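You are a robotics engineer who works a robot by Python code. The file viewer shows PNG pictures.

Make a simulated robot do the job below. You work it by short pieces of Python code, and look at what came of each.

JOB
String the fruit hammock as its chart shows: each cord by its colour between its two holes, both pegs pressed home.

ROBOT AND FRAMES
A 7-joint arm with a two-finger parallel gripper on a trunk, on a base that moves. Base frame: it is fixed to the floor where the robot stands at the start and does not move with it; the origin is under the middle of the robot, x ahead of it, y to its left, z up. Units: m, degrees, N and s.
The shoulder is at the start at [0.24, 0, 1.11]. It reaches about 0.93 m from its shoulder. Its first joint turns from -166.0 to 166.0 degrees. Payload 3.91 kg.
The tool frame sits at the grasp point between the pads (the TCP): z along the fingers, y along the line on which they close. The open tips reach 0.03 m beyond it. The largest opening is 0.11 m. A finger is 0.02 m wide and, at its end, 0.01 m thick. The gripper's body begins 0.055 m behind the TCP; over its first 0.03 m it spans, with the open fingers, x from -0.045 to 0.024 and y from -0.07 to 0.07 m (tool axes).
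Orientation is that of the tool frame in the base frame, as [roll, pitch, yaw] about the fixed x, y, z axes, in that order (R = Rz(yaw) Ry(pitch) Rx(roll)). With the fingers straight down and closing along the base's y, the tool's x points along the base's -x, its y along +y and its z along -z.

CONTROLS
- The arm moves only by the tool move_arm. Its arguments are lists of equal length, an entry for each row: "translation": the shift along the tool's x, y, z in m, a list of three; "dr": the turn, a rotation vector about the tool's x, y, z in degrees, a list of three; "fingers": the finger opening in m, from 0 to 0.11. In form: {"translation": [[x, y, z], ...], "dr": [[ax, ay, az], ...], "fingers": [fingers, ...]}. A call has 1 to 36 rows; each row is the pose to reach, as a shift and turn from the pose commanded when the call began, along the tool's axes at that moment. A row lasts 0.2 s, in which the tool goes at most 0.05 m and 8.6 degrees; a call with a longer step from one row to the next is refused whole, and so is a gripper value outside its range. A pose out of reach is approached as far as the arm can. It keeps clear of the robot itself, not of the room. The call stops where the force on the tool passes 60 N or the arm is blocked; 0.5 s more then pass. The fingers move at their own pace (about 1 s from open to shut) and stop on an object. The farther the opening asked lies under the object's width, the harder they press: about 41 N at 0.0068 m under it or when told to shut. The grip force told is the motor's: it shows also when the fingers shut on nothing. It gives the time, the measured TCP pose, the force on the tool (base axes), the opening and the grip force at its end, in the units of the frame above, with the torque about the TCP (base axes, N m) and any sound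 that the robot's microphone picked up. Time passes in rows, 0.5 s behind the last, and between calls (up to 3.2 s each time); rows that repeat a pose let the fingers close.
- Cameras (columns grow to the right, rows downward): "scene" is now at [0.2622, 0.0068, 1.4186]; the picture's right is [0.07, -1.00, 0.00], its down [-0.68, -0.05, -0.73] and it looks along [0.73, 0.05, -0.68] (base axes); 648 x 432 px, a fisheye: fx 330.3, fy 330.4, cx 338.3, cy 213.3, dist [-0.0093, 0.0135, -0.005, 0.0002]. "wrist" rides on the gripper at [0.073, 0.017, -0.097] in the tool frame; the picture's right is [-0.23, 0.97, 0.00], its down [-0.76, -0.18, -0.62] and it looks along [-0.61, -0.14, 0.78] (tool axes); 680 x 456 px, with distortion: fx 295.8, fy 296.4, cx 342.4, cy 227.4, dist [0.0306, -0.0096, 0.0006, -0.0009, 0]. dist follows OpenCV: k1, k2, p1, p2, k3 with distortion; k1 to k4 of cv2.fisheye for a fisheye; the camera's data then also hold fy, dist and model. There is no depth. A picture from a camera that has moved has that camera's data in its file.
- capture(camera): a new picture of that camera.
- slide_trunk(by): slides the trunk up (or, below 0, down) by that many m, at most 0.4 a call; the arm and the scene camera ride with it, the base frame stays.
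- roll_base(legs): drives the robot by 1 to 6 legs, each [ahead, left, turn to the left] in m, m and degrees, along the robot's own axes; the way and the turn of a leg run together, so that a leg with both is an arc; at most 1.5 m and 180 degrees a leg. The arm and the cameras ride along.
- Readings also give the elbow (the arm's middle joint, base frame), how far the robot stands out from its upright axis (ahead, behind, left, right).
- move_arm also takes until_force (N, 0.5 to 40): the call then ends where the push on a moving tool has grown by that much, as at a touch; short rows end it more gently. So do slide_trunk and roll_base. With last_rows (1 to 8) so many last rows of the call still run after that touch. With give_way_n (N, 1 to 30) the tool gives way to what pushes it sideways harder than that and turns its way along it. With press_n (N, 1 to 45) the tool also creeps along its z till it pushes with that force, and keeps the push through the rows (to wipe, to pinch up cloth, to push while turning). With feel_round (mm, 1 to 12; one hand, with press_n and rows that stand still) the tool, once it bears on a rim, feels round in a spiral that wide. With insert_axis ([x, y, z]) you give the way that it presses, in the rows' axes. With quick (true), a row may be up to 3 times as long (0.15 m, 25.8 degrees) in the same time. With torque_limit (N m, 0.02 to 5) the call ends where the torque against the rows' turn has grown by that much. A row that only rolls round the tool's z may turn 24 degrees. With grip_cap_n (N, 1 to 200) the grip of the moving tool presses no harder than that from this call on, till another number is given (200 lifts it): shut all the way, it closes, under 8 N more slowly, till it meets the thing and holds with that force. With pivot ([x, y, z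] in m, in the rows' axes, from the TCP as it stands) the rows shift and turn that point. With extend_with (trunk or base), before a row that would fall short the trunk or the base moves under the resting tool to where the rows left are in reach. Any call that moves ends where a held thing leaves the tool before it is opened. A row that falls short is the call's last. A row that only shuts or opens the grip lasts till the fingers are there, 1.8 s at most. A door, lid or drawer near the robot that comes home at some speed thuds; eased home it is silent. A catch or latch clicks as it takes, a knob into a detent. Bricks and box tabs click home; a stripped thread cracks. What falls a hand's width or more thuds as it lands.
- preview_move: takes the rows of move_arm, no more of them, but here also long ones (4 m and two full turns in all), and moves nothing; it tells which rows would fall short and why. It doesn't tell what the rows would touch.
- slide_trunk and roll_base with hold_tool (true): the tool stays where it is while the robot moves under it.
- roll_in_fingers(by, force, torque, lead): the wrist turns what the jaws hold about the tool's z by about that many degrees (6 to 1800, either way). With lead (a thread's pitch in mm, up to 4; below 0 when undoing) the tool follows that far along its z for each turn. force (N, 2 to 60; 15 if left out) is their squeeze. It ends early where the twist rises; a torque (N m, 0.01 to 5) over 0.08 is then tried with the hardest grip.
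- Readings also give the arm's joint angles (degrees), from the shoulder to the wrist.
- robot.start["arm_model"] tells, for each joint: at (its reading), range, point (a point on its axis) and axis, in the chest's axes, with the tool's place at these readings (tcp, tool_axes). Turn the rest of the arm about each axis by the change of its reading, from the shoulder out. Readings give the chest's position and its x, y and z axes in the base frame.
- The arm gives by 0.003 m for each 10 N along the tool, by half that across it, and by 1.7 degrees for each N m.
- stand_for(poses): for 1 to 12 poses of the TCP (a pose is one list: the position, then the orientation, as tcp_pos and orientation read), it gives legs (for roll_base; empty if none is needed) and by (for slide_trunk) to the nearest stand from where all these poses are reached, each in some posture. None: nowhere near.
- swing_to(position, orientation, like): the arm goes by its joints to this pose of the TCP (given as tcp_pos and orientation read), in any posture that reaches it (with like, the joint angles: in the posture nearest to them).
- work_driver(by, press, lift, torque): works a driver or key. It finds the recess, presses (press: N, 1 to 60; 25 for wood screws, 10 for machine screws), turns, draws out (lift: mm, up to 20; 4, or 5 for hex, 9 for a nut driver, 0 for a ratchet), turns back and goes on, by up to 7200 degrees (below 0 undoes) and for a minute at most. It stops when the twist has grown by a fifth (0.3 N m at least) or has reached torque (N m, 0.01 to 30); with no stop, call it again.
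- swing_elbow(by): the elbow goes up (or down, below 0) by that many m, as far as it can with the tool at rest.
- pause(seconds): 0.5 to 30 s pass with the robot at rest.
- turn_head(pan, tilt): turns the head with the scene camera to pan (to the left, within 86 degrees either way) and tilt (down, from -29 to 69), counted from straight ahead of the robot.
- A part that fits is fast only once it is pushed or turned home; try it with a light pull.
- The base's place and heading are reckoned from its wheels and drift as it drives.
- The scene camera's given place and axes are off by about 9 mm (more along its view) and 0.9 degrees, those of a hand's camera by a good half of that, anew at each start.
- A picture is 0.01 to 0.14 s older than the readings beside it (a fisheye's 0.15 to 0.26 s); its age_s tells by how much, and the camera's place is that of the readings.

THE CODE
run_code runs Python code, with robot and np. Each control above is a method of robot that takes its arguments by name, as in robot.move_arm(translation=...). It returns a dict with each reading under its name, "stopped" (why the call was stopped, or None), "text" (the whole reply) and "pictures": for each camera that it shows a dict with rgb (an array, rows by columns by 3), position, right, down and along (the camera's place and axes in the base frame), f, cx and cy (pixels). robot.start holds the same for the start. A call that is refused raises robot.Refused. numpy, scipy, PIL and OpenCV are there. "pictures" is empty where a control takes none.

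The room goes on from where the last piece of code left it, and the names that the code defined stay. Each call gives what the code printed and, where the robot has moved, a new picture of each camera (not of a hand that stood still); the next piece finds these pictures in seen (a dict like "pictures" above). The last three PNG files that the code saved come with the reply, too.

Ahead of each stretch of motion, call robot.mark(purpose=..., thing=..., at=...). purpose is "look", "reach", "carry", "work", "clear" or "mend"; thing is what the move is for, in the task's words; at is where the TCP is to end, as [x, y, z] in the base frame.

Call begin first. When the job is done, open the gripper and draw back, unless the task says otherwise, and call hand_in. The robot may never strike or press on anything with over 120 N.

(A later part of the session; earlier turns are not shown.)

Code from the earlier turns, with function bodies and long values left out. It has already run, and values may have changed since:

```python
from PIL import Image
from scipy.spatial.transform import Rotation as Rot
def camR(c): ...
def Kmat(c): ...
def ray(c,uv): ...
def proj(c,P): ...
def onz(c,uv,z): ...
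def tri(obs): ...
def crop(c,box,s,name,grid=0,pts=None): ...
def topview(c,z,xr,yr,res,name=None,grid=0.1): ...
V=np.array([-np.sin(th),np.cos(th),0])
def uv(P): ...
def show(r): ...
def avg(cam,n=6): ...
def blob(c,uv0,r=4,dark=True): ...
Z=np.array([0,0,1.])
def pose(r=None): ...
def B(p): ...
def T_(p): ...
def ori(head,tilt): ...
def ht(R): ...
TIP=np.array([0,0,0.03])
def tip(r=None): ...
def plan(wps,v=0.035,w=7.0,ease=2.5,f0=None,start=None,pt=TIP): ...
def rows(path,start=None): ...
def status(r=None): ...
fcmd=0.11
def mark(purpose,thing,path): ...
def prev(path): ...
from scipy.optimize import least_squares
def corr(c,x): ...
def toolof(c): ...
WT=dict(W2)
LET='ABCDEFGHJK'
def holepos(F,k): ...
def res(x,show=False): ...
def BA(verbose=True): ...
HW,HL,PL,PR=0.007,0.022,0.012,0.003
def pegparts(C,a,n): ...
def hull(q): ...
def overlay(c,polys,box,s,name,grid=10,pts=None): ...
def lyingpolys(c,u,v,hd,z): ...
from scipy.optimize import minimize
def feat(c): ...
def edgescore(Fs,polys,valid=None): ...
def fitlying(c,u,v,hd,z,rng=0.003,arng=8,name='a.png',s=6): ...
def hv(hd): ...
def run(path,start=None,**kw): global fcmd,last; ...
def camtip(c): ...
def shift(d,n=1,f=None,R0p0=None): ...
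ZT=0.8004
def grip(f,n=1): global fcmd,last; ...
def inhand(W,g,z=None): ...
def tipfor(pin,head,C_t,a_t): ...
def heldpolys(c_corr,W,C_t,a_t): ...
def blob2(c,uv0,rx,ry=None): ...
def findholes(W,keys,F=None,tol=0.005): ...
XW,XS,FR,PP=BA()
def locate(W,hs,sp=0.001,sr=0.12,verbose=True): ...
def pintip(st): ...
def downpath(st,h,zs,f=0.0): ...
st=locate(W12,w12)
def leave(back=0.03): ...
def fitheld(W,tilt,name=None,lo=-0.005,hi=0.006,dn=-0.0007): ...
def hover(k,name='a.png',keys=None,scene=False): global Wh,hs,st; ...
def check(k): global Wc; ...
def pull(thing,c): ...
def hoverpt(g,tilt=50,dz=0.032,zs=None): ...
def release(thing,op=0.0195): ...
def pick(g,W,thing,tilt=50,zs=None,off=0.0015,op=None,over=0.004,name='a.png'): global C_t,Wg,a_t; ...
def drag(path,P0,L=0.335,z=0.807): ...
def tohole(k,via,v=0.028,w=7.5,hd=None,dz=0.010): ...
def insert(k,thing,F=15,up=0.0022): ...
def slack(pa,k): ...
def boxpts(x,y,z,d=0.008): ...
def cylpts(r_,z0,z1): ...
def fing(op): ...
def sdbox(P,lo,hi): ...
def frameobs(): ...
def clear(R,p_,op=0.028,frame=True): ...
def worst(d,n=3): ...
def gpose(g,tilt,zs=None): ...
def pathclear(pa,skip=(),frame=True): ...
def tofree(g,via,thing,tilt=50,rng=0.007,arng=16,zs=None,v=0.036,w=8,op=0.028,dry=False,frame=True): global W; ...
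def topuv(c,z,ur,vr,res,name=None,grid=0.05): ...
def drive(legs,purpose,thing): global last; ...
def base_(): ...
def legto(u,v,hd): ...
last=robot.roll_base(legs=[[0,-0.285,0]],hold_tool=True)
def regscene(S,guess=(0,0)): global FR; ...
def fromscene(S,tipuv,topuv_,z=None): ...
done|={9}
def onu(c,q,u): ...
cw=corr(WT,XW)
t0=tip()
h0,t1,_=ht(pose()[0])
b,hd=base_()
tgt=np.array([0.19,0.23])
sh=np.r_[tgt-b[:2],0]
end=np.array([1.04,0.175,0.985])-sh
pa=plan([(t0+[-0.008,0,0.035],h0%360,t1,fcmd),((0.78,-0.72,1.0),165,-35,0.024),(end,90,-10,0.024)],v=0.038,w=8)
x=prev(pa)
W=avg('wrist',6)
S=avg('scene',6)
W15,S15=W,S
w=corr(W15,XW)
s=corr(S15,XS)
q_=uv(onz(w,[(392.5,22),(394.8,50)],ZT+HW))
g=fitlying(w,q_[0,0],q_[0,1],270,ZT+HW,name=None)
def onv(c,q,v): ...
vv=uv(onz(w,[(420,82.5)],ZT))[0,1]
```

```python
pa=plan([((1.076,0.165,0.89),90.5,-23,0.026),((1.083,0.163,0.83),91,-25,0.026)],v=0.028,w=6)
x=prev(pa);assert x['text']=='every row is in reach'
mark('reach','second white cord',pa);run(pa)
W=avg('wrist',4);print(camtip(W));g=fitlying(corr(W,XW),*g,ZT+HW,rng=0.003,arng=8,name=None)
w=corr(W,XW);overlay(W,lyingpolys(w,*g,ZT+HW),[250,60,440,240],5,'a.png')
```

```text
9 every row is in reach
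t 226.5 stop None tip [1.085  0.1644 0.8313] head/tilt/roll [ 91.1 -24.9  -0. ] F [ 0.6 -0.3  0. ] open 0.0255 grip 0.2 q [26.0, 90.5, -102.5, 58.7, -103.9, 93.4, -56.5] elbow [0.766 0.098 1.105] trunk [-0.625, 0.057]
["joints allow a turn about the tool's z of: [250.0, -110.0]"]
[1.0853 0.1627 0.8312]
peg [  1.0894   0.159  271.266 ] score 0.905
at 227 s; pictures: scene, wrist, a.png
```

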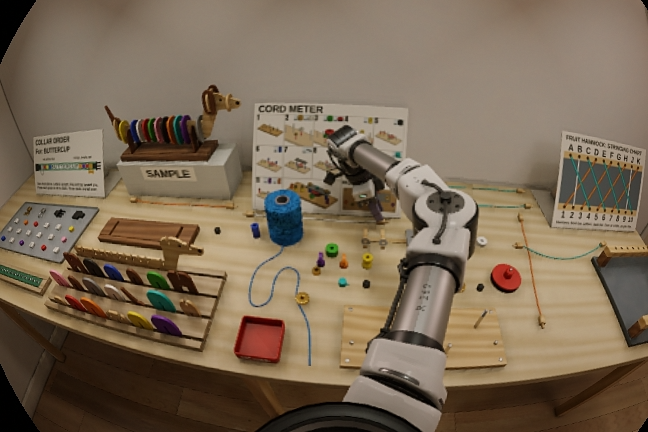

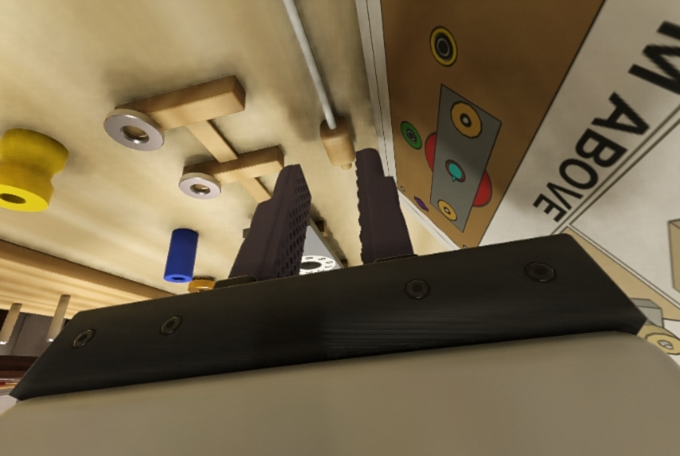

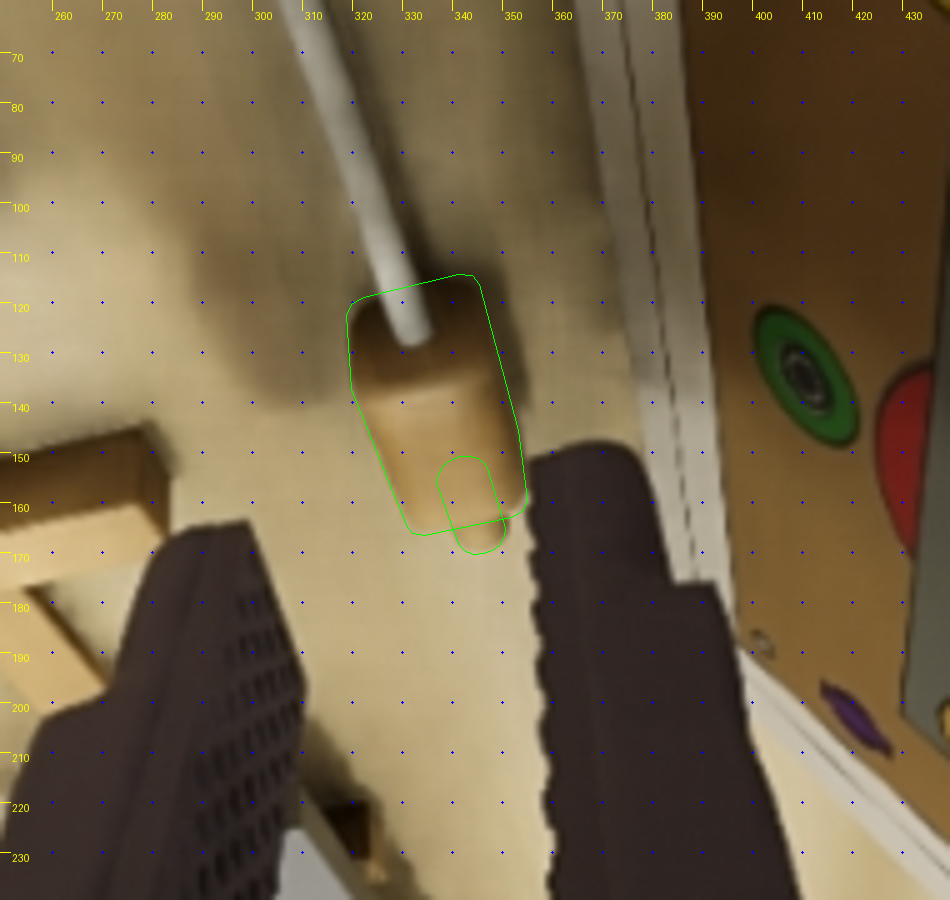

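```python
def sink(g,W,thing,tilt,du=0,off=0.0,over=0.007):
    st=toolof(W);zt=ZT+0.01*np.sin(np.radians(abs(tilt)));hd=g[2] if tilt>0 else g[2]-180
    tg=np.array([g[0]+du,g[1],zt])+off*hv(g[2])
    pa=plan([(tg+[0,0,0.014],hd,tilt,fcmd),(tg-[0,0,over],hd,tilt,fcmd)],v=0.004,ease=0,start=st)
    mark('reach',thing,pa);run(pa,st,until_force=2.0)
    print('above table',round(tip()[2]-zt,4));return tip()[2]-zt
e=sink(g,W,'second white cord',-25,du=-0.0033,off=-0.0015)
W=avg('wrist',3);g2=fitlying(corr(W,XW),*g,ZT+HW,rng=0.003,arng=0,name=None);print(camtip(W))
if e<0.002:
    grip(0.0);Wg=avg('wrist',4)
    crop(Wg,(270,110,400,250),6,'a.png',grid=10)
else: crop(W,(270,110,400,250),6,'a.png',grid=10)
```

```text
t 228.8 stop stopped in row 9: the force on the tool changed by as much as was asked; the commanded pose now lies on the row's line, as far along as the tool got tip [1.0848 0.1618 0.8038] head/tilt/roll [ 91.1 -24.9  -0. ] F [ 0.  -0.2 -0.4] open 0.0255 grip 0.1 q [25.6, 88.4, -103.8, 57.5, -104.9, 91.2, -56.3] elbow [0.769 0.101 1.092] trunk [-0.625, 0.057]
["joints allow a turn about the tool's z of: [240.0, -110.0]", "stopped in row 9: the force on the tool changed by as much as was asked; the commanded pose now lies on the row's line, as far along as the tool got"]
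above table -0.0008
peg [  1.089    0.1587 271.3023] score 0.919
[1.0849 0.1604 0.8042]
t 229.6 stop None tip [1.0849 0.1616 0.8037] head/tilt/roll [ 91.1 -24.9  -0. ] F [-1.  -0.1 -0.4] open 0.0138 grip 41.0 q [25.6, 88.4, -103.8, 57.5, -104.9, 91.2, -56.3] elbow [0.769 0.101 1.092] trunk [-0.625, 0.057]
['mean force: [-0.27, 0.05, 0.03]', "joints allow a turn about the tool's z of: [240.0, -110.0]"]
at 230 s; pictures: scene, wrist, a.png
```

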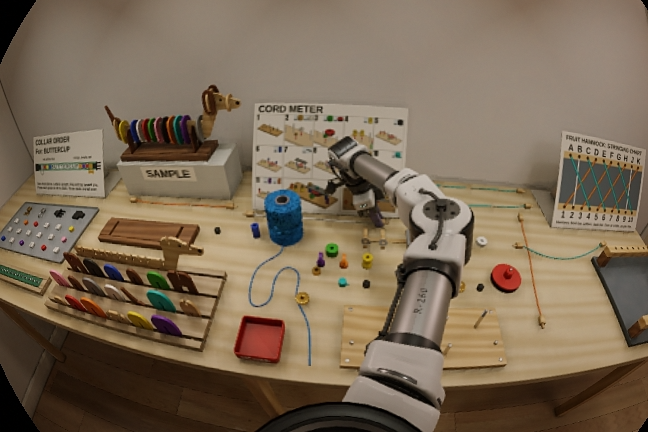

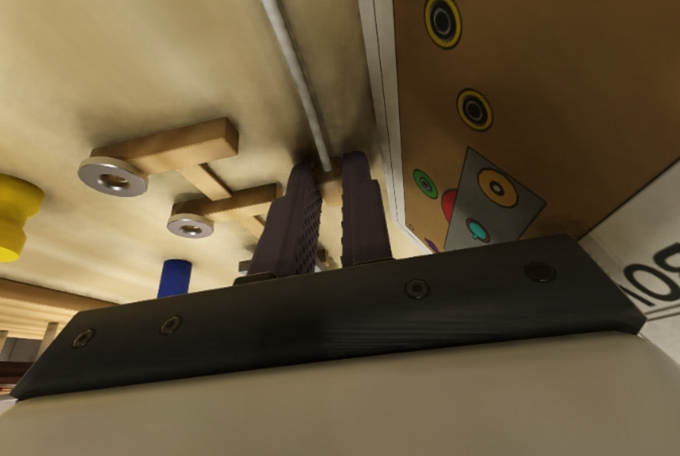

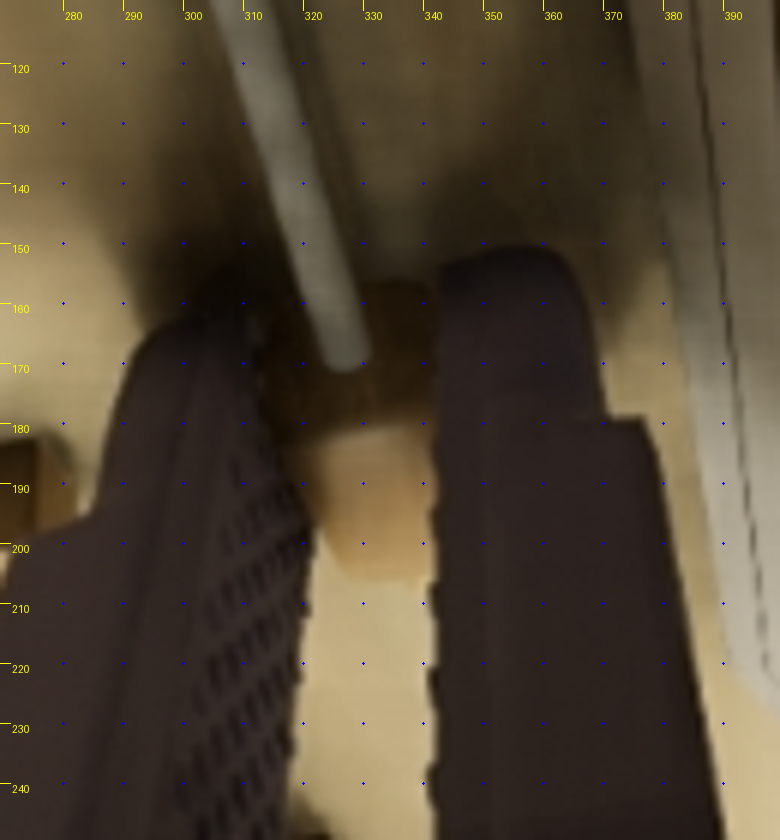

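```python
def heldmodel(tilt,s):
    b=np.radians(abs(tilt));sg=np.sign(tilt)
    a=np.array([sg*np.cos(b),0,np.sin(b)]);up=np.array([sg*np.sin(b),0,-np.cos(b)])
    return TIP+a*s+up*(HW-0.01*np.sin(b)),a
C_t,a_t=heldmodel(-24.9,0.0017)
overlay(Wg,[hull(proj(cw,x)) for x in pegparts(C_t,a_t,np.array([0,1.,0]))],[290,135,380,225],6,'a.png')
tl=np.degrees(np.arctan2(a_t[2],a_t[0]))-90;print(tl)
pa=plan([((1.086,0.172,0.87),91,-24,0),((1.086,0.23,0.97),80,-10,0),((1.086,0.34,1.08),50,20,0),((1.082,0.47,1.14),20,45,0),((1.075,0.505,1.20),8,58,0),((1.065,0.495,1.29),3,63,0),((1.05,0.40,1.33),2,tl,0)],v=0.026,w=7,ease=3.5)
print(drag(pa,(1.072,0.505))[::3].round(3).tolist());x=prev(pa);assert x['text']=='every row is in reach'
mark('carry','second white cord',pa);run(pa)
S=avg('scene',4);crop(S,(200,90,480,300),3.5,'b.png')
```

```text
65.1
[[1.072, 0.497], [1.072, 0.497], [1.072, 0.497], [1.072, 0.497], [1.072, 0.497], [1.072, 0.497], [1.072, 0.497], [1.077, 0.502], [1.069, 0.501], [1.057, 0.456], [1.05, 0.404]]
33 every row is in reach
t 236.5 stop None tip [1.0485 0.4016 1.3288] head/tilt/roll [ 2.1 64.9  0. ] F [ 0.2 -0.2  0.5] open 0.0138 grip 41.0 q [27.5, 109.5, -59.1, 92.6, -127.6, 90.0, 58.9] elbow [0.738 0.093 1.248] trunk [-0.625, 0.057]
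["joints allow a turn about the tool's z of: [140.0, -240.0]"]
at 237 s; pictures: scene, wrist, a.png, b.png
```

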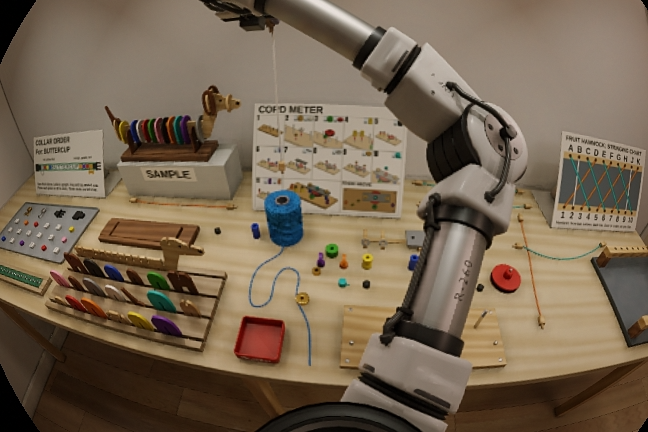

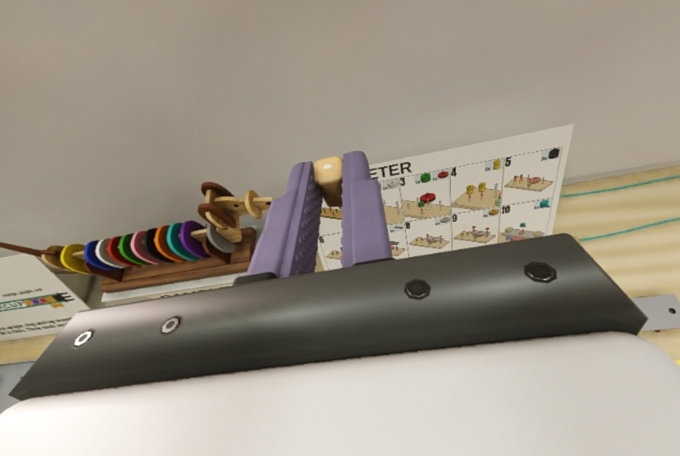

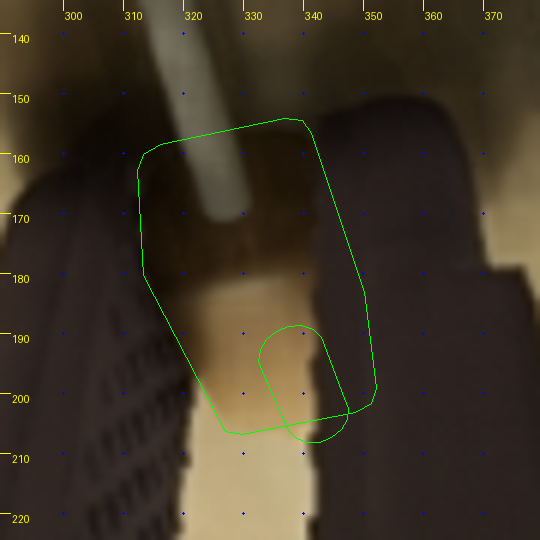

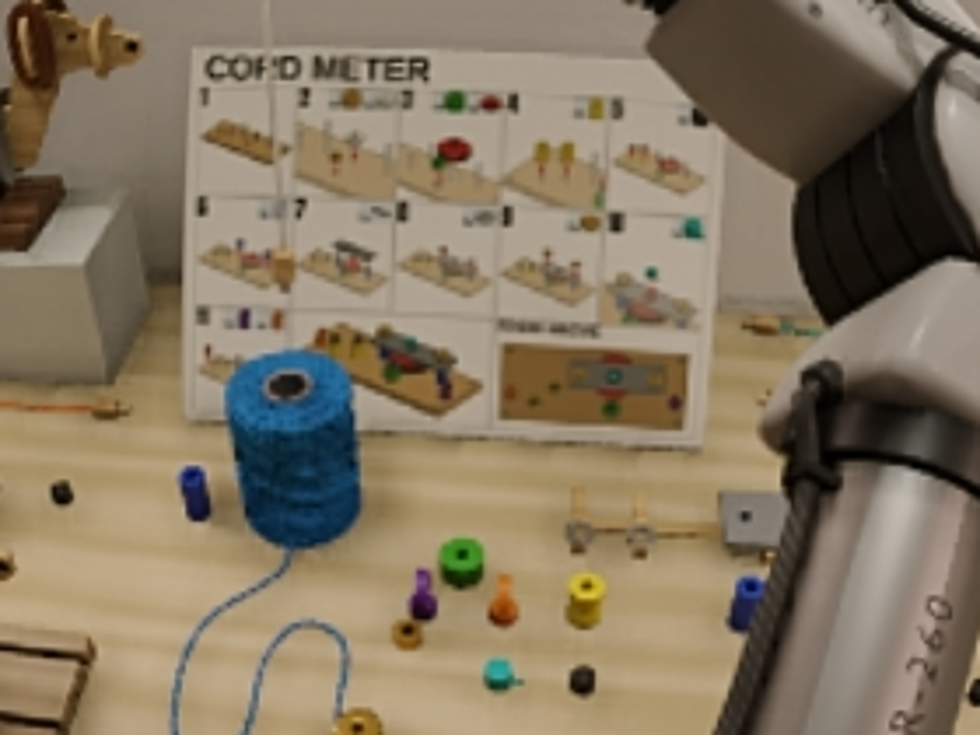

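```python
drive([legto(-0.02,-0.55,17.9)],'carry','second white cord')
S=avg('scene',6);Fn=regscene(S,(0,0))
crop(S,(280,160,480,300),4.5,'a.png',pts=proj(corr(S,XS),[B(holepos(Fn,k)) for k in list(range(1,11))+list(LET)]))
```

```text
t 244.2 stop None tip [ 0.8515 -0.3713  1.3305] head/tilt/roll [ 2.9 65.   0. ] F [ 0.9  0.8 -0.1] open 0.0138 grip 41.2 q [27.4, 109.6, -59.2, 92.6, -127.7, 90.0, 58.9] elbow [ 0.547 -0.683  1.248] trunk [-0.627, 0.056]
base [-0.0078 -0.5725  0.    ] 18.7
[1, 2, 3, 4, 6, 'A', 'B', 'C', 'D', 'E', 'F'] rms 0.14 change [0.002  0.0061] 0.38278617626988104
at 245 s; pictures: scene, wrist, a.png
```

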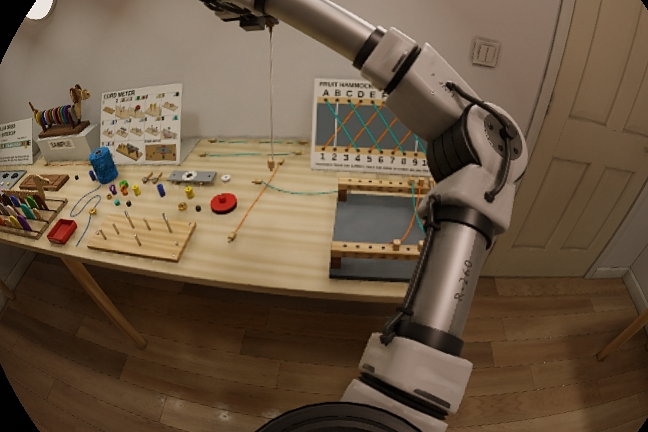

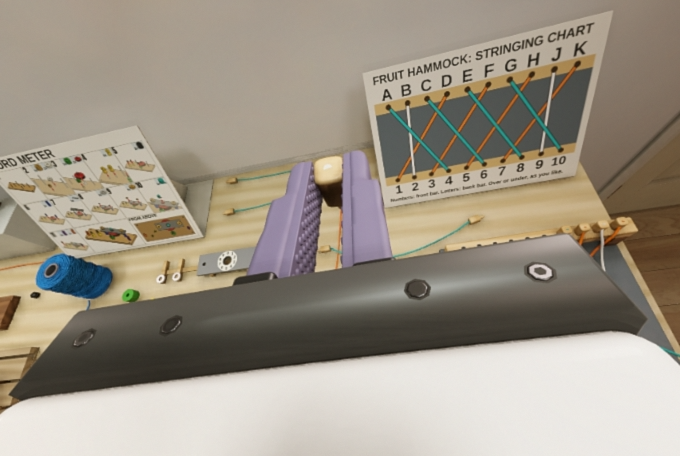

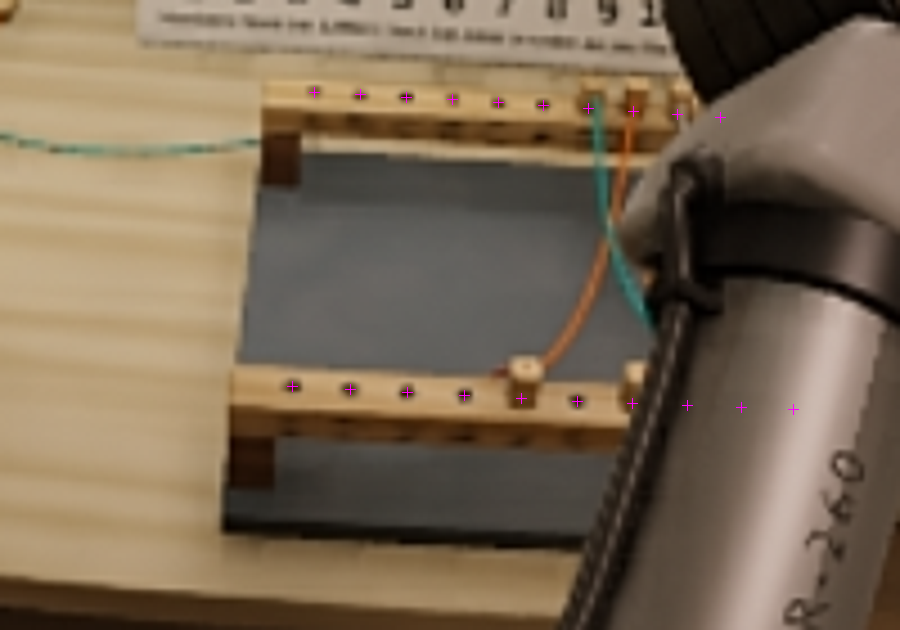

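```python
FR=Fn;HB=180+np.degrees(FR[3]);HC=HB-180
pa=tohole(2,[((0.85,-0.345,1.20),3,None),((0.85,-0.36,1.145),3,None),((0.85,-0.48,1.11),3,None),((0.845,-0.615,1.04),3,None),((0.775,-0.595,0.985),HC,None)],v=0.024,dz=0.014,hd=HC)
print(drag(pa,(0.85,-0.345))[-1]);pathclear(pa);x=prev(pa);assert x['text']=='every row is in reach'
mark('carry','second white cord peg to hole 2',pa);run(pa)
def hoverC(k):
    hover(k,name='a.png')
    cw=corr(WT,XW);keys=[x for x in range(1,11) if x not in done]
    overlay(Wh,[hull(proj(cw,x)) for x in pegparts(C_t,a_t,np.array([0,1.,0]))],[220,130,500,290],3.5,'a.png',pts=proj(cw,(np.array([B(holepos(FR,x)) for x in keys])-st[1])@st[0]))
hoverC(2)
```

```text
[ 0.8499 -0.3807]
clear [('nearbar', 0.039), ('post0', 0.041), ('peg5', 0.057), ('peg7', 0.09)]
30 would fall short: row 28, 29, 30 (row 28: joint 5 at its end (1 is at the shoulder); short by 0.019 m and 0.0 degrees; another posture of the arm reaches the last pose; with extend_with the robot looks for a place from which the rows are in reach)
Traceback (most recent call last):
  File "code87", line 4, in <module>
    print(drag(pa,(0.85,-0.345))[-1]);pathclear(pa);x=prev(pa);assert x['text']=='every row is in reach'
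                                                                      ^^^^^^^^^^^^^^^^^^^^^^^^^^^^^^^^^^
AssertionError
at 248 s; pictures: scene, wrist
```

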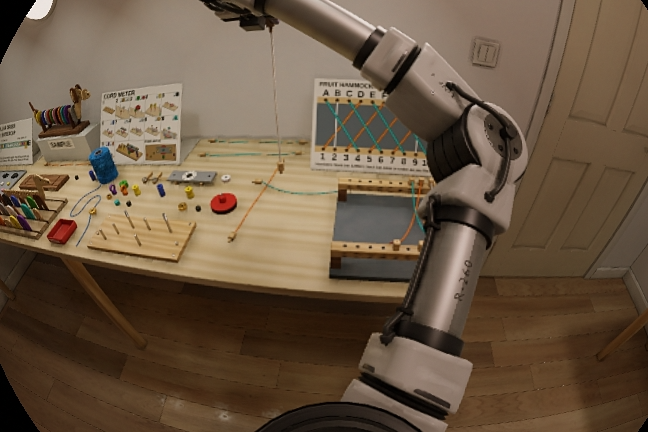

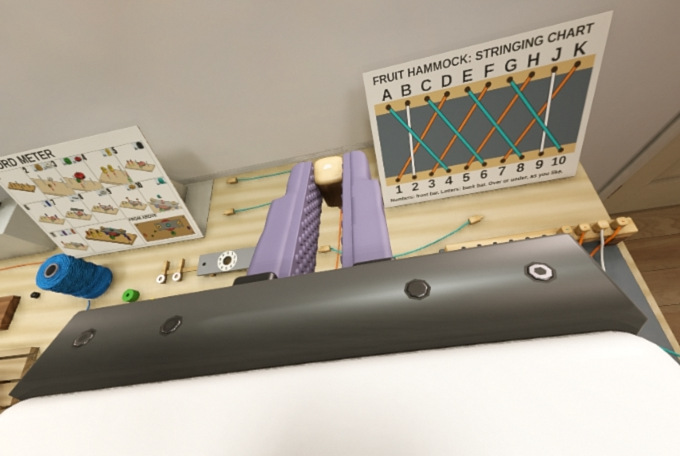

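```python
AM=robot.start['arm_model'];q0=np.array(AM['at']);AX=np.array(AM['axis']);AX/=np.linalg.norm(AX,axis=1)[:,None];PTs=np.array(AM['point']);RG=np.array(AM['range'])
def fk(q):
    R=np.eye(3);t=np.zeros(3);pts=[]
    for i in range(7):
        pts.append(R@PTs[i]+t)
        Ri=Rot.from_rotvec(AX[i]*np.radians(q[i]-q0[i])).as_matrix();t=t+R@(PTs[i]-Ri@PTs[i]);R=R@Ri
    return R@np.array(AM['tool_axes']).T,R@np.array(AM['tcp'])+t,pts
def chest(r=None):
    r=r or last;return np.array(r['chest axes']).T,np.array(r['chest position'])
def ik(R,p_,qi,ez=None,dz=0):
    Rc,pc=chest();pc=pc+[0,0,dz]
    def f(q):
        a,b,pts=fk(q);o=np.r_[(Rc@b+pc-p_)*100,Rot.from_matrix((Rc@a).T@R).as_rotvec()*30,(q-qi)*1e-3]
        return o if ez is None else np.r_[o,((Rc@pts[3]+pc)[2]-ez)*30]
    s=least_squares(f,qi);return s.x,T_(Rc@fk(s.x)[2][3]+pc),np.abs(s.fun[:6]).max()
qn=np.array(last['joint angles']);Rc,pc=chest();print(Rc@fk(qn)[1]+pc,last['tcp_pos'])
Rt,pt_,_=pa[-1];pt_=pt_-[0,0,0.026]
for dz in (0,-0.1):
  for ez in (1.25,1.2,1.15,1.1,1.05,1.0,0.95,0.9):
    q_,e_,er=ik(Rt,pt_,np.array([70,90,-90,135,-150,50,60.]),ez,dz);print(dz,ez,q_.round(0),e_.round(2),round(er,3))
```

```text
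[ 0.8962 -0.1199  1.3443] [0.8967, -0.1201, 1.3432]
0 1.25 [  55.  116. -128.  141. -179.   67.  129.] [ 0.45 -0.82  1.25] 0.0
0 1.2 [  62.  107. -122.  141. -178.   67.  117.] [ 0.43 -0.85  1.2 ] 0.0
0 1.15 [  67.   99. -117.  141. -178.   67.  107.] [ 0.41 -0.88  1.15] 0.0
0 1.1 [  71.   90. -114.  141. -177.   68.   97.] [ 0.39 -0.89  1.1 ] 0.0
0 1.05 [  74.   82. -111.  141. -177.   68.   87.] [ 0.37 -0.89  1.05] 0.0
0 1.0 [  77.   74. -108.  141. -177.   69.   78.] [ 0.35 -0.89  1.  ] 0.0
0 0.95 [  80.   65. -106.  141. -176.   69.   68.] [ 0.33 -0.87  0.95] 0.0
0 0.9 [  83.   55. -104.  141. -176.   70.   57.] [ 0.31 -0.85  0.9 ] 0.0
-0.1 1.25 [  64.  133. -113.  144. -164.   55.  130.] [ 0.39 -0.79  1.25] 0.0
-0.1 1.2 [  68.  123. -106.  144. -161.   59.  118.] [ 0.39 -0.83  1.2 ] 0.0
-0.1 1.15 [  71.  114. -102.  144. -159.   62.  107.] [ 0.38 -0.86  1.15] 0.0
-0.1 1.1 [  73.  105.  -98.  144. -158.   65.   98.] [ 0.38 -0.88  1.1 ] 0.0
-0.1 1.05 [  74.   97.  -96.  144. -157.   69.   90.] [ 0.38 -0.89  1.05] 0.0
-0.1 1.0 [  74.   88.  -93.  144. -157.   72.   82.] [ 0.37 -0.9   1.  ] 0.0
-0.1 0.95 [  75.   80.  -90.  144. -157.   75.   74.] [ 0.37 -0.89  0.95] 0.0
-0.1 0.9 [  74.   72.  -87.  144. -158.   78.   65.] [ 0.37 -0.88  0.9 ] 0.0
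at 248 s; pictures: none, as the robot has not moved
```

```python
for dz in (-0.1,-0.15,-0.2):
  for du in (0,-0.04):
    q_,e_,er=ik(Rt,pt_-B([du,0,0]),np.array([70,90,-90,135,-150,50,60.]),1.1+dz,dz)
    o=np.array([-du,0,-dz])
    tp,tl=tipfor(holepos(FR,2)+[0,0,-0.03],HC,C_t,a_t)
    pp=plan([(np.array(p_)+o,3,tl,0) for p_ in [(0.85,-0.36,1.145),(0.85,-0.48,1.11),(0.845,-0.615,1.04),(0.775,-0.595,0.985),tp+[0,0,0.05],tp]],v=0.03)
    print(dz,du,q_.round(0),end=' ');prev(pp)
```

```text
-0.1 0 [  74.   88.  -93.  144. -157.   72.   82.] 23 every row is in reach
-0.1 -0.04 [  71.   88.  -92.  137. -156.   69.   80.] 23 every row is in reach
-0.15 0 [  74.   87.  -82.  144. -147.   75.   75.] 21 every row is in reach
-0.15 -0.04 [  70.   87.  -83.  137. -147.   72.   73.] 22 every row is in reach
-0.2 0 [  71.   86.  -71.  142. -138.   80.   69.] 21 every row is in reach
-0.2 -0.04 [  68.   86.  -73.  136. -140.   77.   67.] 21 every row is in reach
at 248 s; pictures: scene, wrist
```

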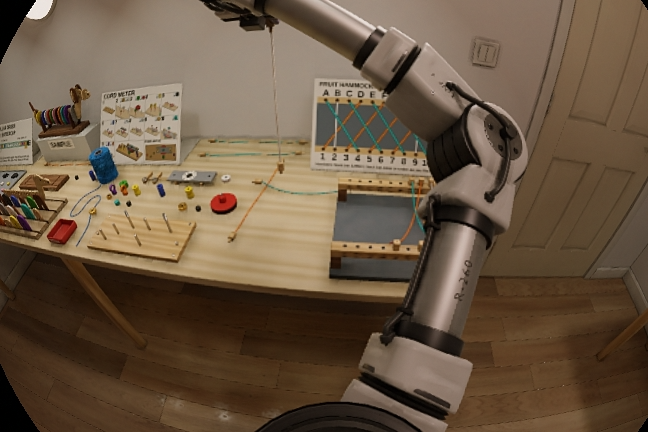

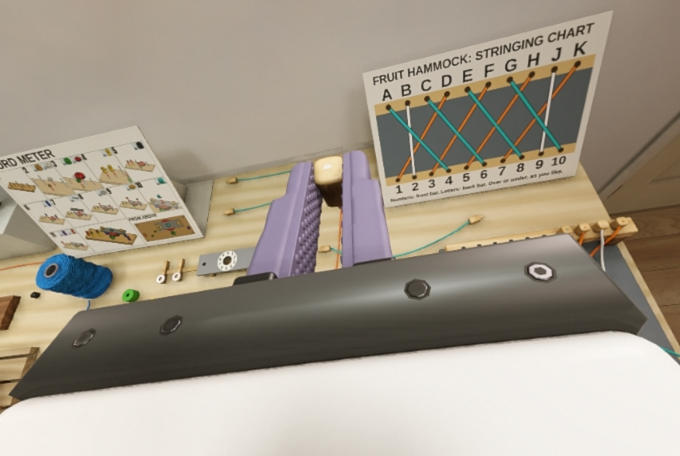

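```python
def trunk(by,purpose,thing):
    global last
    robot.mark(purpose=purpose,thing=thing,at=(np.array(last['tcp_pos'])+[0,0,by]).round(3).tolist())
    last=robot.slide_trunk(by=by);status()
trunk(-0.13,'carry','second white cord')
pa=tohole(2,[((0.85,-0.372,1.145),3,None),((0.85,-0.485,1.11),3,None),((0.845,-0.62,1.035),3,None),((0.775,-0.595,0.985),HC,None)],v=0.024,dz=0.014,hd=HC)
print(drag(pa,(0.85,-0.37))[-1]);pathclear(pa);x=prev(pa);assert x['text']=='every row is in reach'
mark('carry','second white cord peg to hole 2',pa);run(pa)
def hoverC(k):
    hover(k,name='a.png')
    cw=corr(WT,XW);keys=[x for x in range(1,11) if x not in done]
    overlay(Wh,[hull(proj(cw,x)) for x in pegparts(C_t,a_t,np.array([0,1.,0]))],[220,130,500,290],3.5,'a.png',pts=proj(cw,(np.array([B(holepos(FR,x)) for x in keys])-st[1])@st[0]))
hoverC(2)
```

```text
t 250.4 stop None tip [ 0.8519 -0.3712  1.2014] head/tilt/roll [ 2.9 65.   0. ] F [-0.4  0.2  0.5] open 0.0138 grip 41.3 q [27.5, 109.3, -59.2, 92.9, -127.9, 90.1, 59.1] elbow [ 0.547 -0.681  1.122] trunk [-0.497, 0.186]
[ 0.85   -0.3813]
clear [('nearbar', 0.039), ('post0', 0.041), ('peg5', 0.057), ('peg7', 0.09)]
25 every row is in reach
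t 256.2 stop None tip [ 0.7326 -0.5566  0.9225] head/tilt/roll [ 2.4 65.3  0.1] F [-0.5  0.9 -0.5] open 0.0138 grip 41.0 q [70.6, 73.9, -75.3, 144.1, -147.8, 83.5, 62.5] elbow [ 0.392 -0.879  0.891] trunk [-0.497, 0.186]
["joints allow a turn about the tool's z of: [140.0, -110.0]"]
locate [3, 4, 6] shift mm [-0.4  1.9 -0.6] rot [0.03 0.01 0.01] rms px 0.05
pin-hole mm [-0.4  1.1 12.2] axis [-0.001  0.    -1.   ]
at 256 s; pictures: scene, wrist, a.png
```

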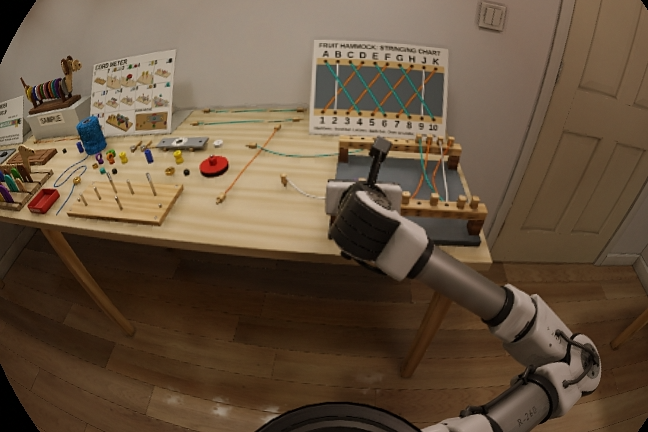

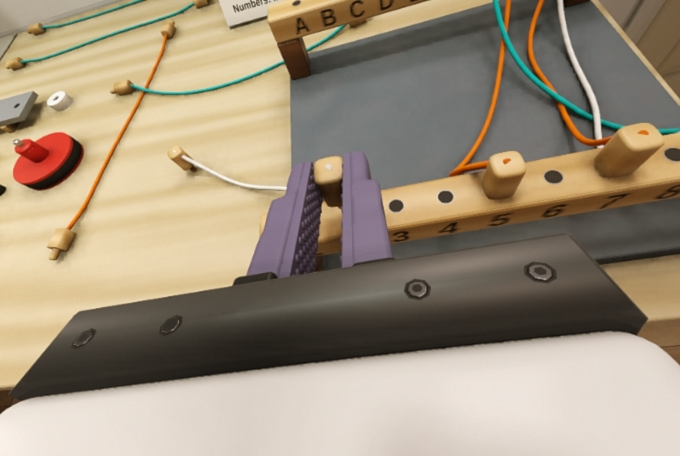

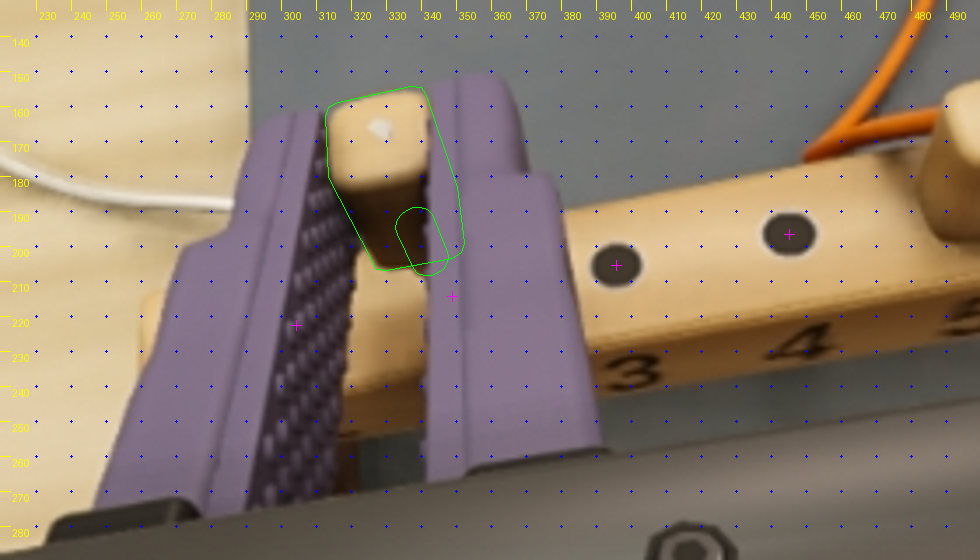

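```python
print(insert(2,'second white cord peg into hole 2',up=0.003))
W=avg('wrist',6);S=avg('scene',8)
a=crop(W,(150,110,230,180),7,None,grid=10);b=crop(S,(268,165,308,200),14,None,grid=5)
im=Image.new('RGB',(1120,490));im.paste(a,(0,0));im.paste(b,(560,0));im.save('b.png')
```

```text
t 259.8 stop None tip [ 0.7324 -0.5577  0.898 ] head/tilt/roll [ 2.4 65.1 -0.1] F [ 1.9  0.8 -3.7] open 0.0137 grip 40.7 q [72.3, 71.1, -79.7, 144.4, -152.3, 81.7, 62.0] elbow [ 0.38  -0.875  0.868] trunk [-0.494, 0.188]
["joints allow a turn about the tool's z of: [140.0, -110.0]", 'a touch in row 11; it went on from row 15', 'heard: snap']
locate [3, 4, 6] shift mm [ 1.1  2.1 -0.1] rot [ 0.03 -0.    0.  ] rms px 0.05
pin-hole mm [  0.2   0.2 -12.8]
True
at 260 s; pictures: scene, wrist, a.png, b.png
```

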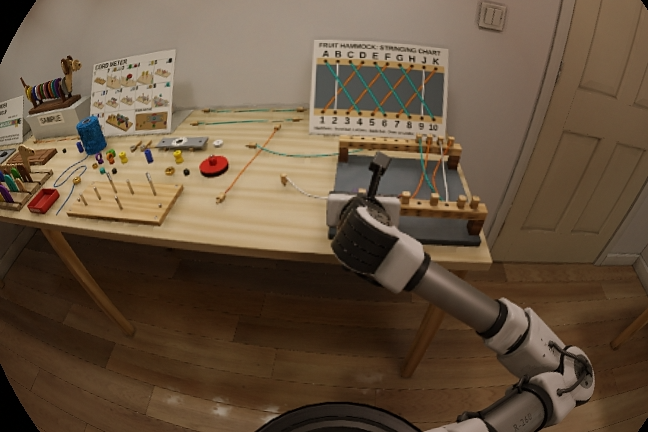

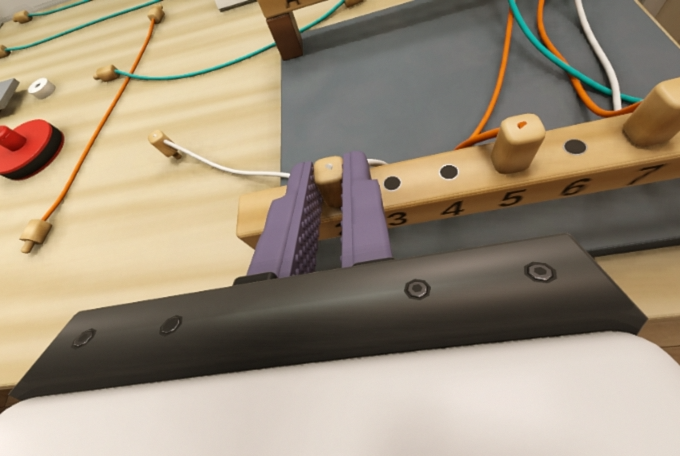

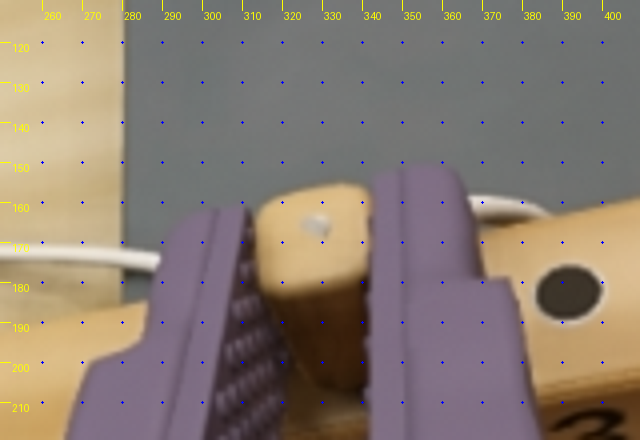

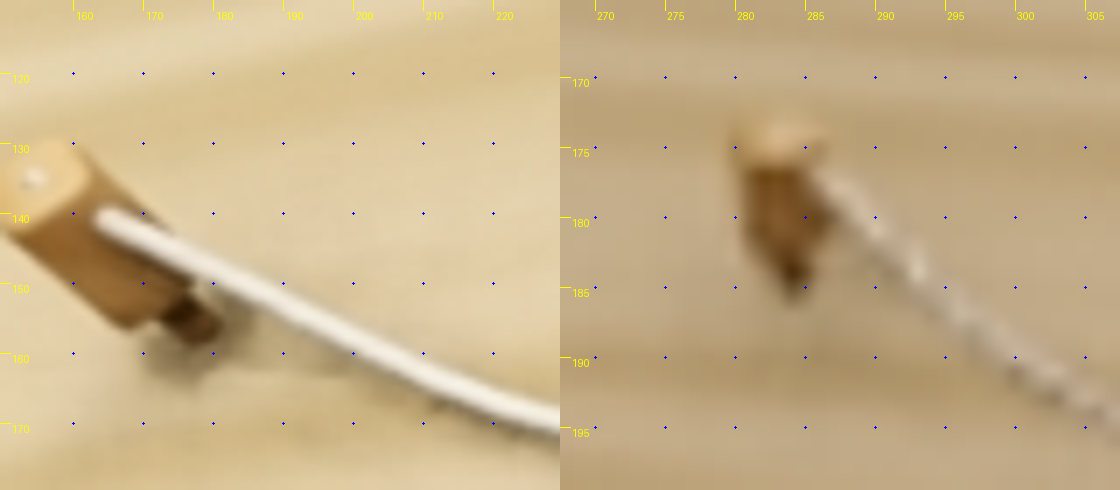

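```python
done|={2}
w=corr(W,XW);s=corr(S,XS)
Pt,e=tri([(s,(282.7,174.3)),(w,(154.3,135))]);print(T_(Pt),e)
Pp,e=tri([(s,(284.2,185)),(w,(178.5,156.5))]);print(T_(Pp),e,np.linalg.norm(Pt-Pp))
print(uv(onz(w,[(178.5,156.5)],ZT+0.0015)),uv(onz(w,[(154.3,135)],ZT+0.034)),uv(onz(s,[(284.2,185)],ZT+0.0015)),uv(onz(s,[(282.7,174.3)],ZT+0.034)))
crop(W,(135,115,205,175),12,'a.png',grid=5)
```

```text
[ 0.8664 -0.3649  0.8285] [array([-0. ,  0.2]), array([-0.2, -0.5])]
[ 0.8658 -0.3659  0.796 ] [array([0. , 0.3]), array([-0.5, -0.7])] 0.03247190597689654
[[ 0.8586 -0.3726  0.8019]] [[ 0.8586 -0.3723  0.8344]] [[ 0.8598 -0.3678  0.8019]] [[ 0.8591 -0.3673  0.8344]]
at 260 s; pictures: a.png
```

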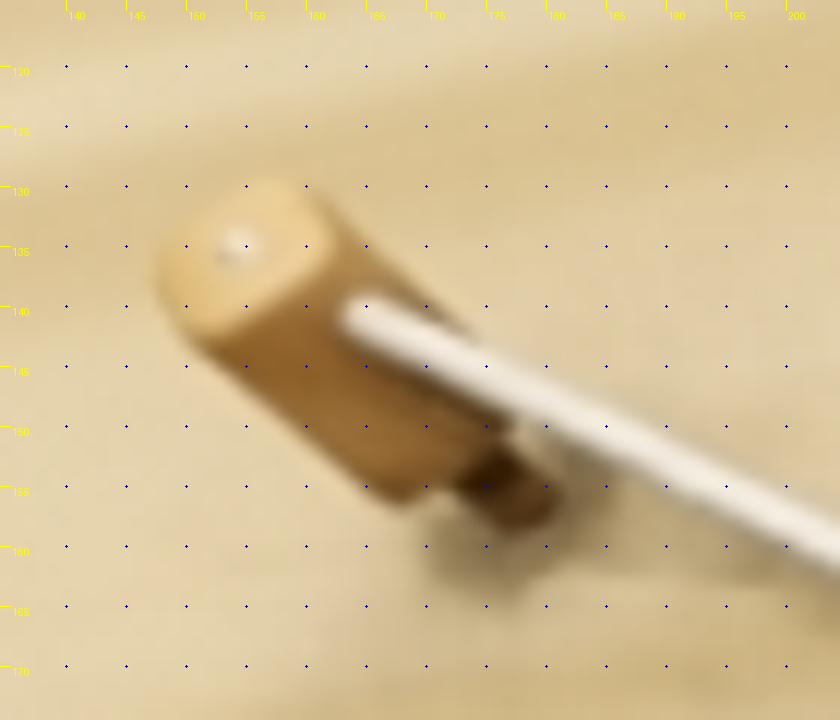

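```python
def uprightpolys(c,u,v,az):
    return [hull(proj(c,x)) for x in pegparts(B([u,v,ZT+PL+HL/2]),-Z,B(hv(az)))]
def fitup(c,u,v,azs,rng=0.003,name='a.png'):
    Fs=feat(c);f=lambda x:-edgescore(Fs,uprightpolys(c,u+x[0]*1e-3,v+x[1]*1e-3,x[2]*5))
    R_=rng*1e3;best=sorted((f([a,b,h/5]),a,b,h/5) for a in np.arange(-R_,R_+.1,1.5) for b in np.arange(-R_,R_+.1,1.5) for h in azs)
    sols=[minimize(f,b[1:],method='Nelder-Mead',options=dict(xatol=0.05,fatol=1e-4,initial_simplex=np.array(b[1:])+np.r_[np.zeros((1,3)),np.eye(3)*0.8])) for b in best[:4]]
    sol=min(sols,key=lambda s:s.fun);o=(u+sol.x[0]*1e-3,v+sol.x[1]*1e-3,sol.x[2]*5);print('upright',np.round(o,4),round(-sol.fun,3))
    pl=uprightpolys(c,*o);m=pl[0].mean(0).astype(int)
    if name: overlay(c,pl,np.array([m[0]-45,m[1]-45,m[0]+45,m[1]+45]).tolist(),7,name)
    return o
q_=uv(onz(w,[(157.8,129),(163,135.5),(151.5,143.3),(146.7,137)],ZT+0.034));print(q_)
for i in range(4): d_=q_[(i+1)%4]-q_[i];print(np.degrees(np.arctan2(d_[1],d_[0])).round(0),np.linalg.norm(d_).round(4))
print('cord',uv(onz(w,[(165,140.5)],ZT+0.029)),uv(onz(w,[(225,169),(280,173)],ZT+0.004)))
gu=fitup(w,0.8586,-0.3724,np.arange(0,90,10))
```

```text
[[ 0.8657 -0.3743  0.8344]
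 [ 0.8555 -0.3824  0.8344]
 [ 0.8483 -0.3719  0.8344]
 [ 0.858  -0.3642  0.8344]]
-142.0 0.013
124.0 0.0127
39.0 0.0124
-53.0 0.0128
cord [[ 0.8542 -0.3807  0.8294]] [[ 0.8283 -0.4317  0.8044]
 [ 0.8118 -0.4894  0.8044]]
upright [ 0.8566 -0.3734 20.444 ] 0.853
at 260 s; pictures: a.png
```

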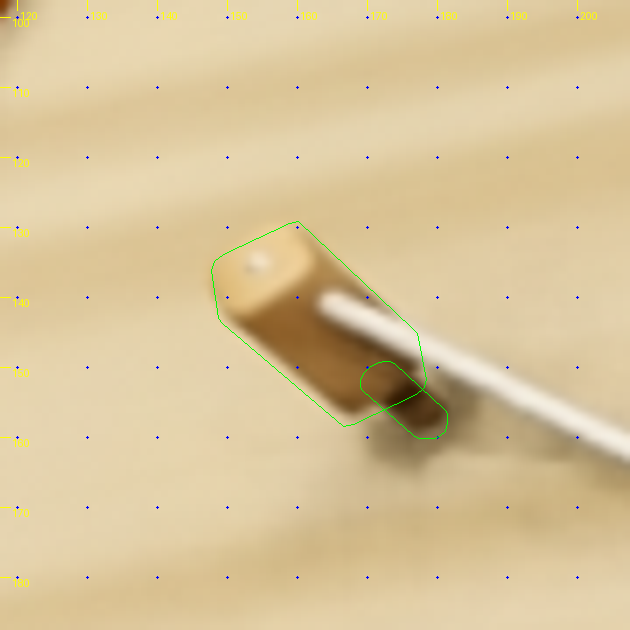

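```python
release('second white cord peg in hole 2',0.02)
trunk(0.14,'clear','second white cord peg in hole 2')
gu=(0.858,-0.3725,42)
def uptip(g,tilt=40): return np.array([g[0],g[1],ZT+PL+HL/2-0.001])+0.004*hv(g[2])
tg=uptip(gu);R_=ori(42,40);print(worst(clear(R_,B(tg)-R_@TIP,0.03)))
pa=plan([((0.80,-0.44,0.985),28,48,0.03),(tg-T_(R_[:,2])*0.02+[0,0,0.022],42,40,0.03)],v=0.034,w=7)
pathclear(pa);x=prev(pa);assert x['text']=='every row is in reach'
mark('reach','second white cord free peg',pa);run(pa)
W=avg('wrist',5);print(camtip(W));gu=fitup(corr(W,XW),gu[0],gu[1],np.arange(20,60,8),rng=0.005)
```

```text
t 261.4 stop None tip [ 0.7324 -0.5578  0.8979] head/tilt/roll [ 2.4 65.2 -0.1] F [-0.3  1.   0.6] open 0.0197 grip 0.0 q [72.3, 71.0, -79.9, 144.4, -152.6, 81.6, 62.0] elbow [ 0.381 -0.874  0.867] trunk [-0.494, 0.188]
['mean force: [-0.45, 0.0, 0.12]', "joints allow a turn about the tool's z of: [140.0, -110.0]"]
t 263.7 stop None tip [ 0.7324 -0.5592  1.0368] head/tilt/roll [ 2.5 65.2 -0.1] F [-0.1  0.1  0. ] open 0.0197 grip 0.0 q [72.2, 71.2, -79.6, 144.4, -152.2, 81.7, 62.1] elbow [ 0.382 -0.875  1.008] trunk [-0.634, 0.048]
[('board', 0.049), ('nearbar', 0.05), ('post0', 0.05)]
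clear [('nearbar', 0.063), ('post0', 0.063), ('peg2', 0.08), ('board', 0.085)]
12 every row is in reach
t 266.5 stop None tip [ 0.8528 -0.3762  0.8607] head/tilt/roll [41.6 40.  -0. ] F [0.1 0.3 0.4] open 0.0294 grip 0.0 q [42.5, 72.4, -86.2, 99.2, -118.5, 57.9, 18.3] elbow [ 0.517 -0.761  1.012] trunk [-0.634, 0.048]
["joints allow a turn about the tool's z of: [180.0, -230.0]"]
[ 0.8514 -0.3785  0.86  ]
upright [ 0.862  -0.3697 28.1845] 0.914
at 266 s; pictures: scene, wrist, a.png
```

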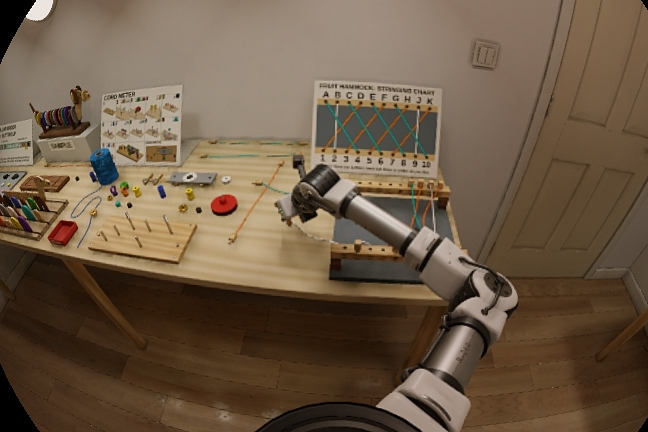

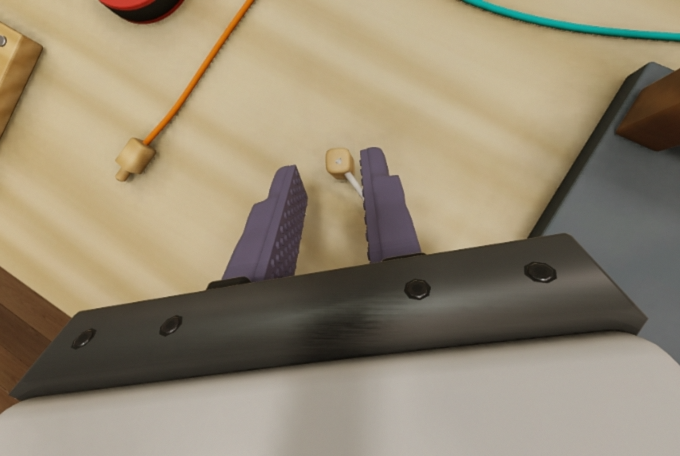

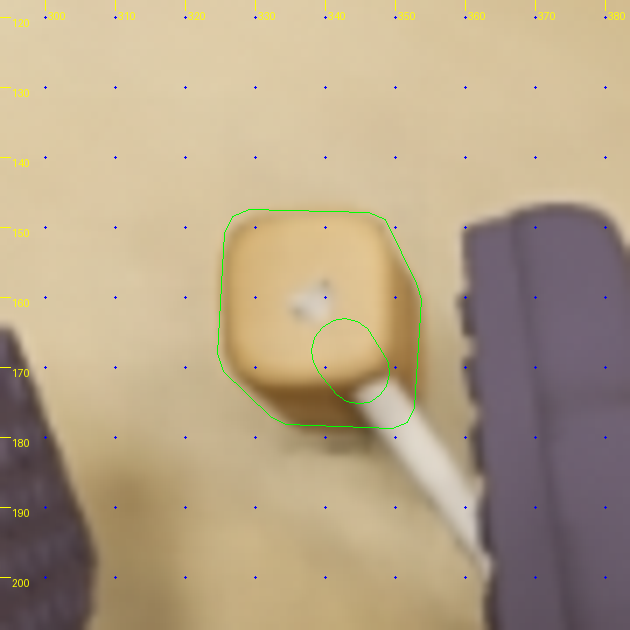

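```python
st=toolof(W);hd=31.5
tg=uptip((gu[0],gu[1],hd))
pa=plan([(tg+[0,0,0.016]-0.004*hv(hd),hd,40,0.03),(tg,hd,40,0.03)],v=0.008,ease=1,start=st)
mark('reach','second white cord free peg',pa);run(pa,st)
W=avg('wrist',5);print(camtip(W));gu=fitup(corr(W,XW),gu[0],gu[1],[gu[2]],rng=0.003)
R_,p_=toolof(W);print('centre in tool',R_.T@(B([gu[0],gu[1],ZT+PL+HL/2])-p_))
```

```text
t 268.3 stop None tip [ 0.8666 -0.3656  0.8229] head/tilt/roll [31.9 40.1 -0.2] F [ 0.5  0.7 -0.5] open 0.0294 grip 0.0 q [38.7, 69.6, -88.8, 96.7, -130.3, 58.3, 32.5] elbow [ 0.522 -0.739  0.992] trunk [-0.634, 0.048]
["joints allow a turn about the tool's z of: [170.0, -280.0]"]
[ 0.8646 -0.3665  0.8224]
upright [ 0.8624 -0.3689 34.7648] 0.907
centre in tool [-0.0018  0.0008  0.0272]
at 269 s; pictures: scene, wrist, a.png
```

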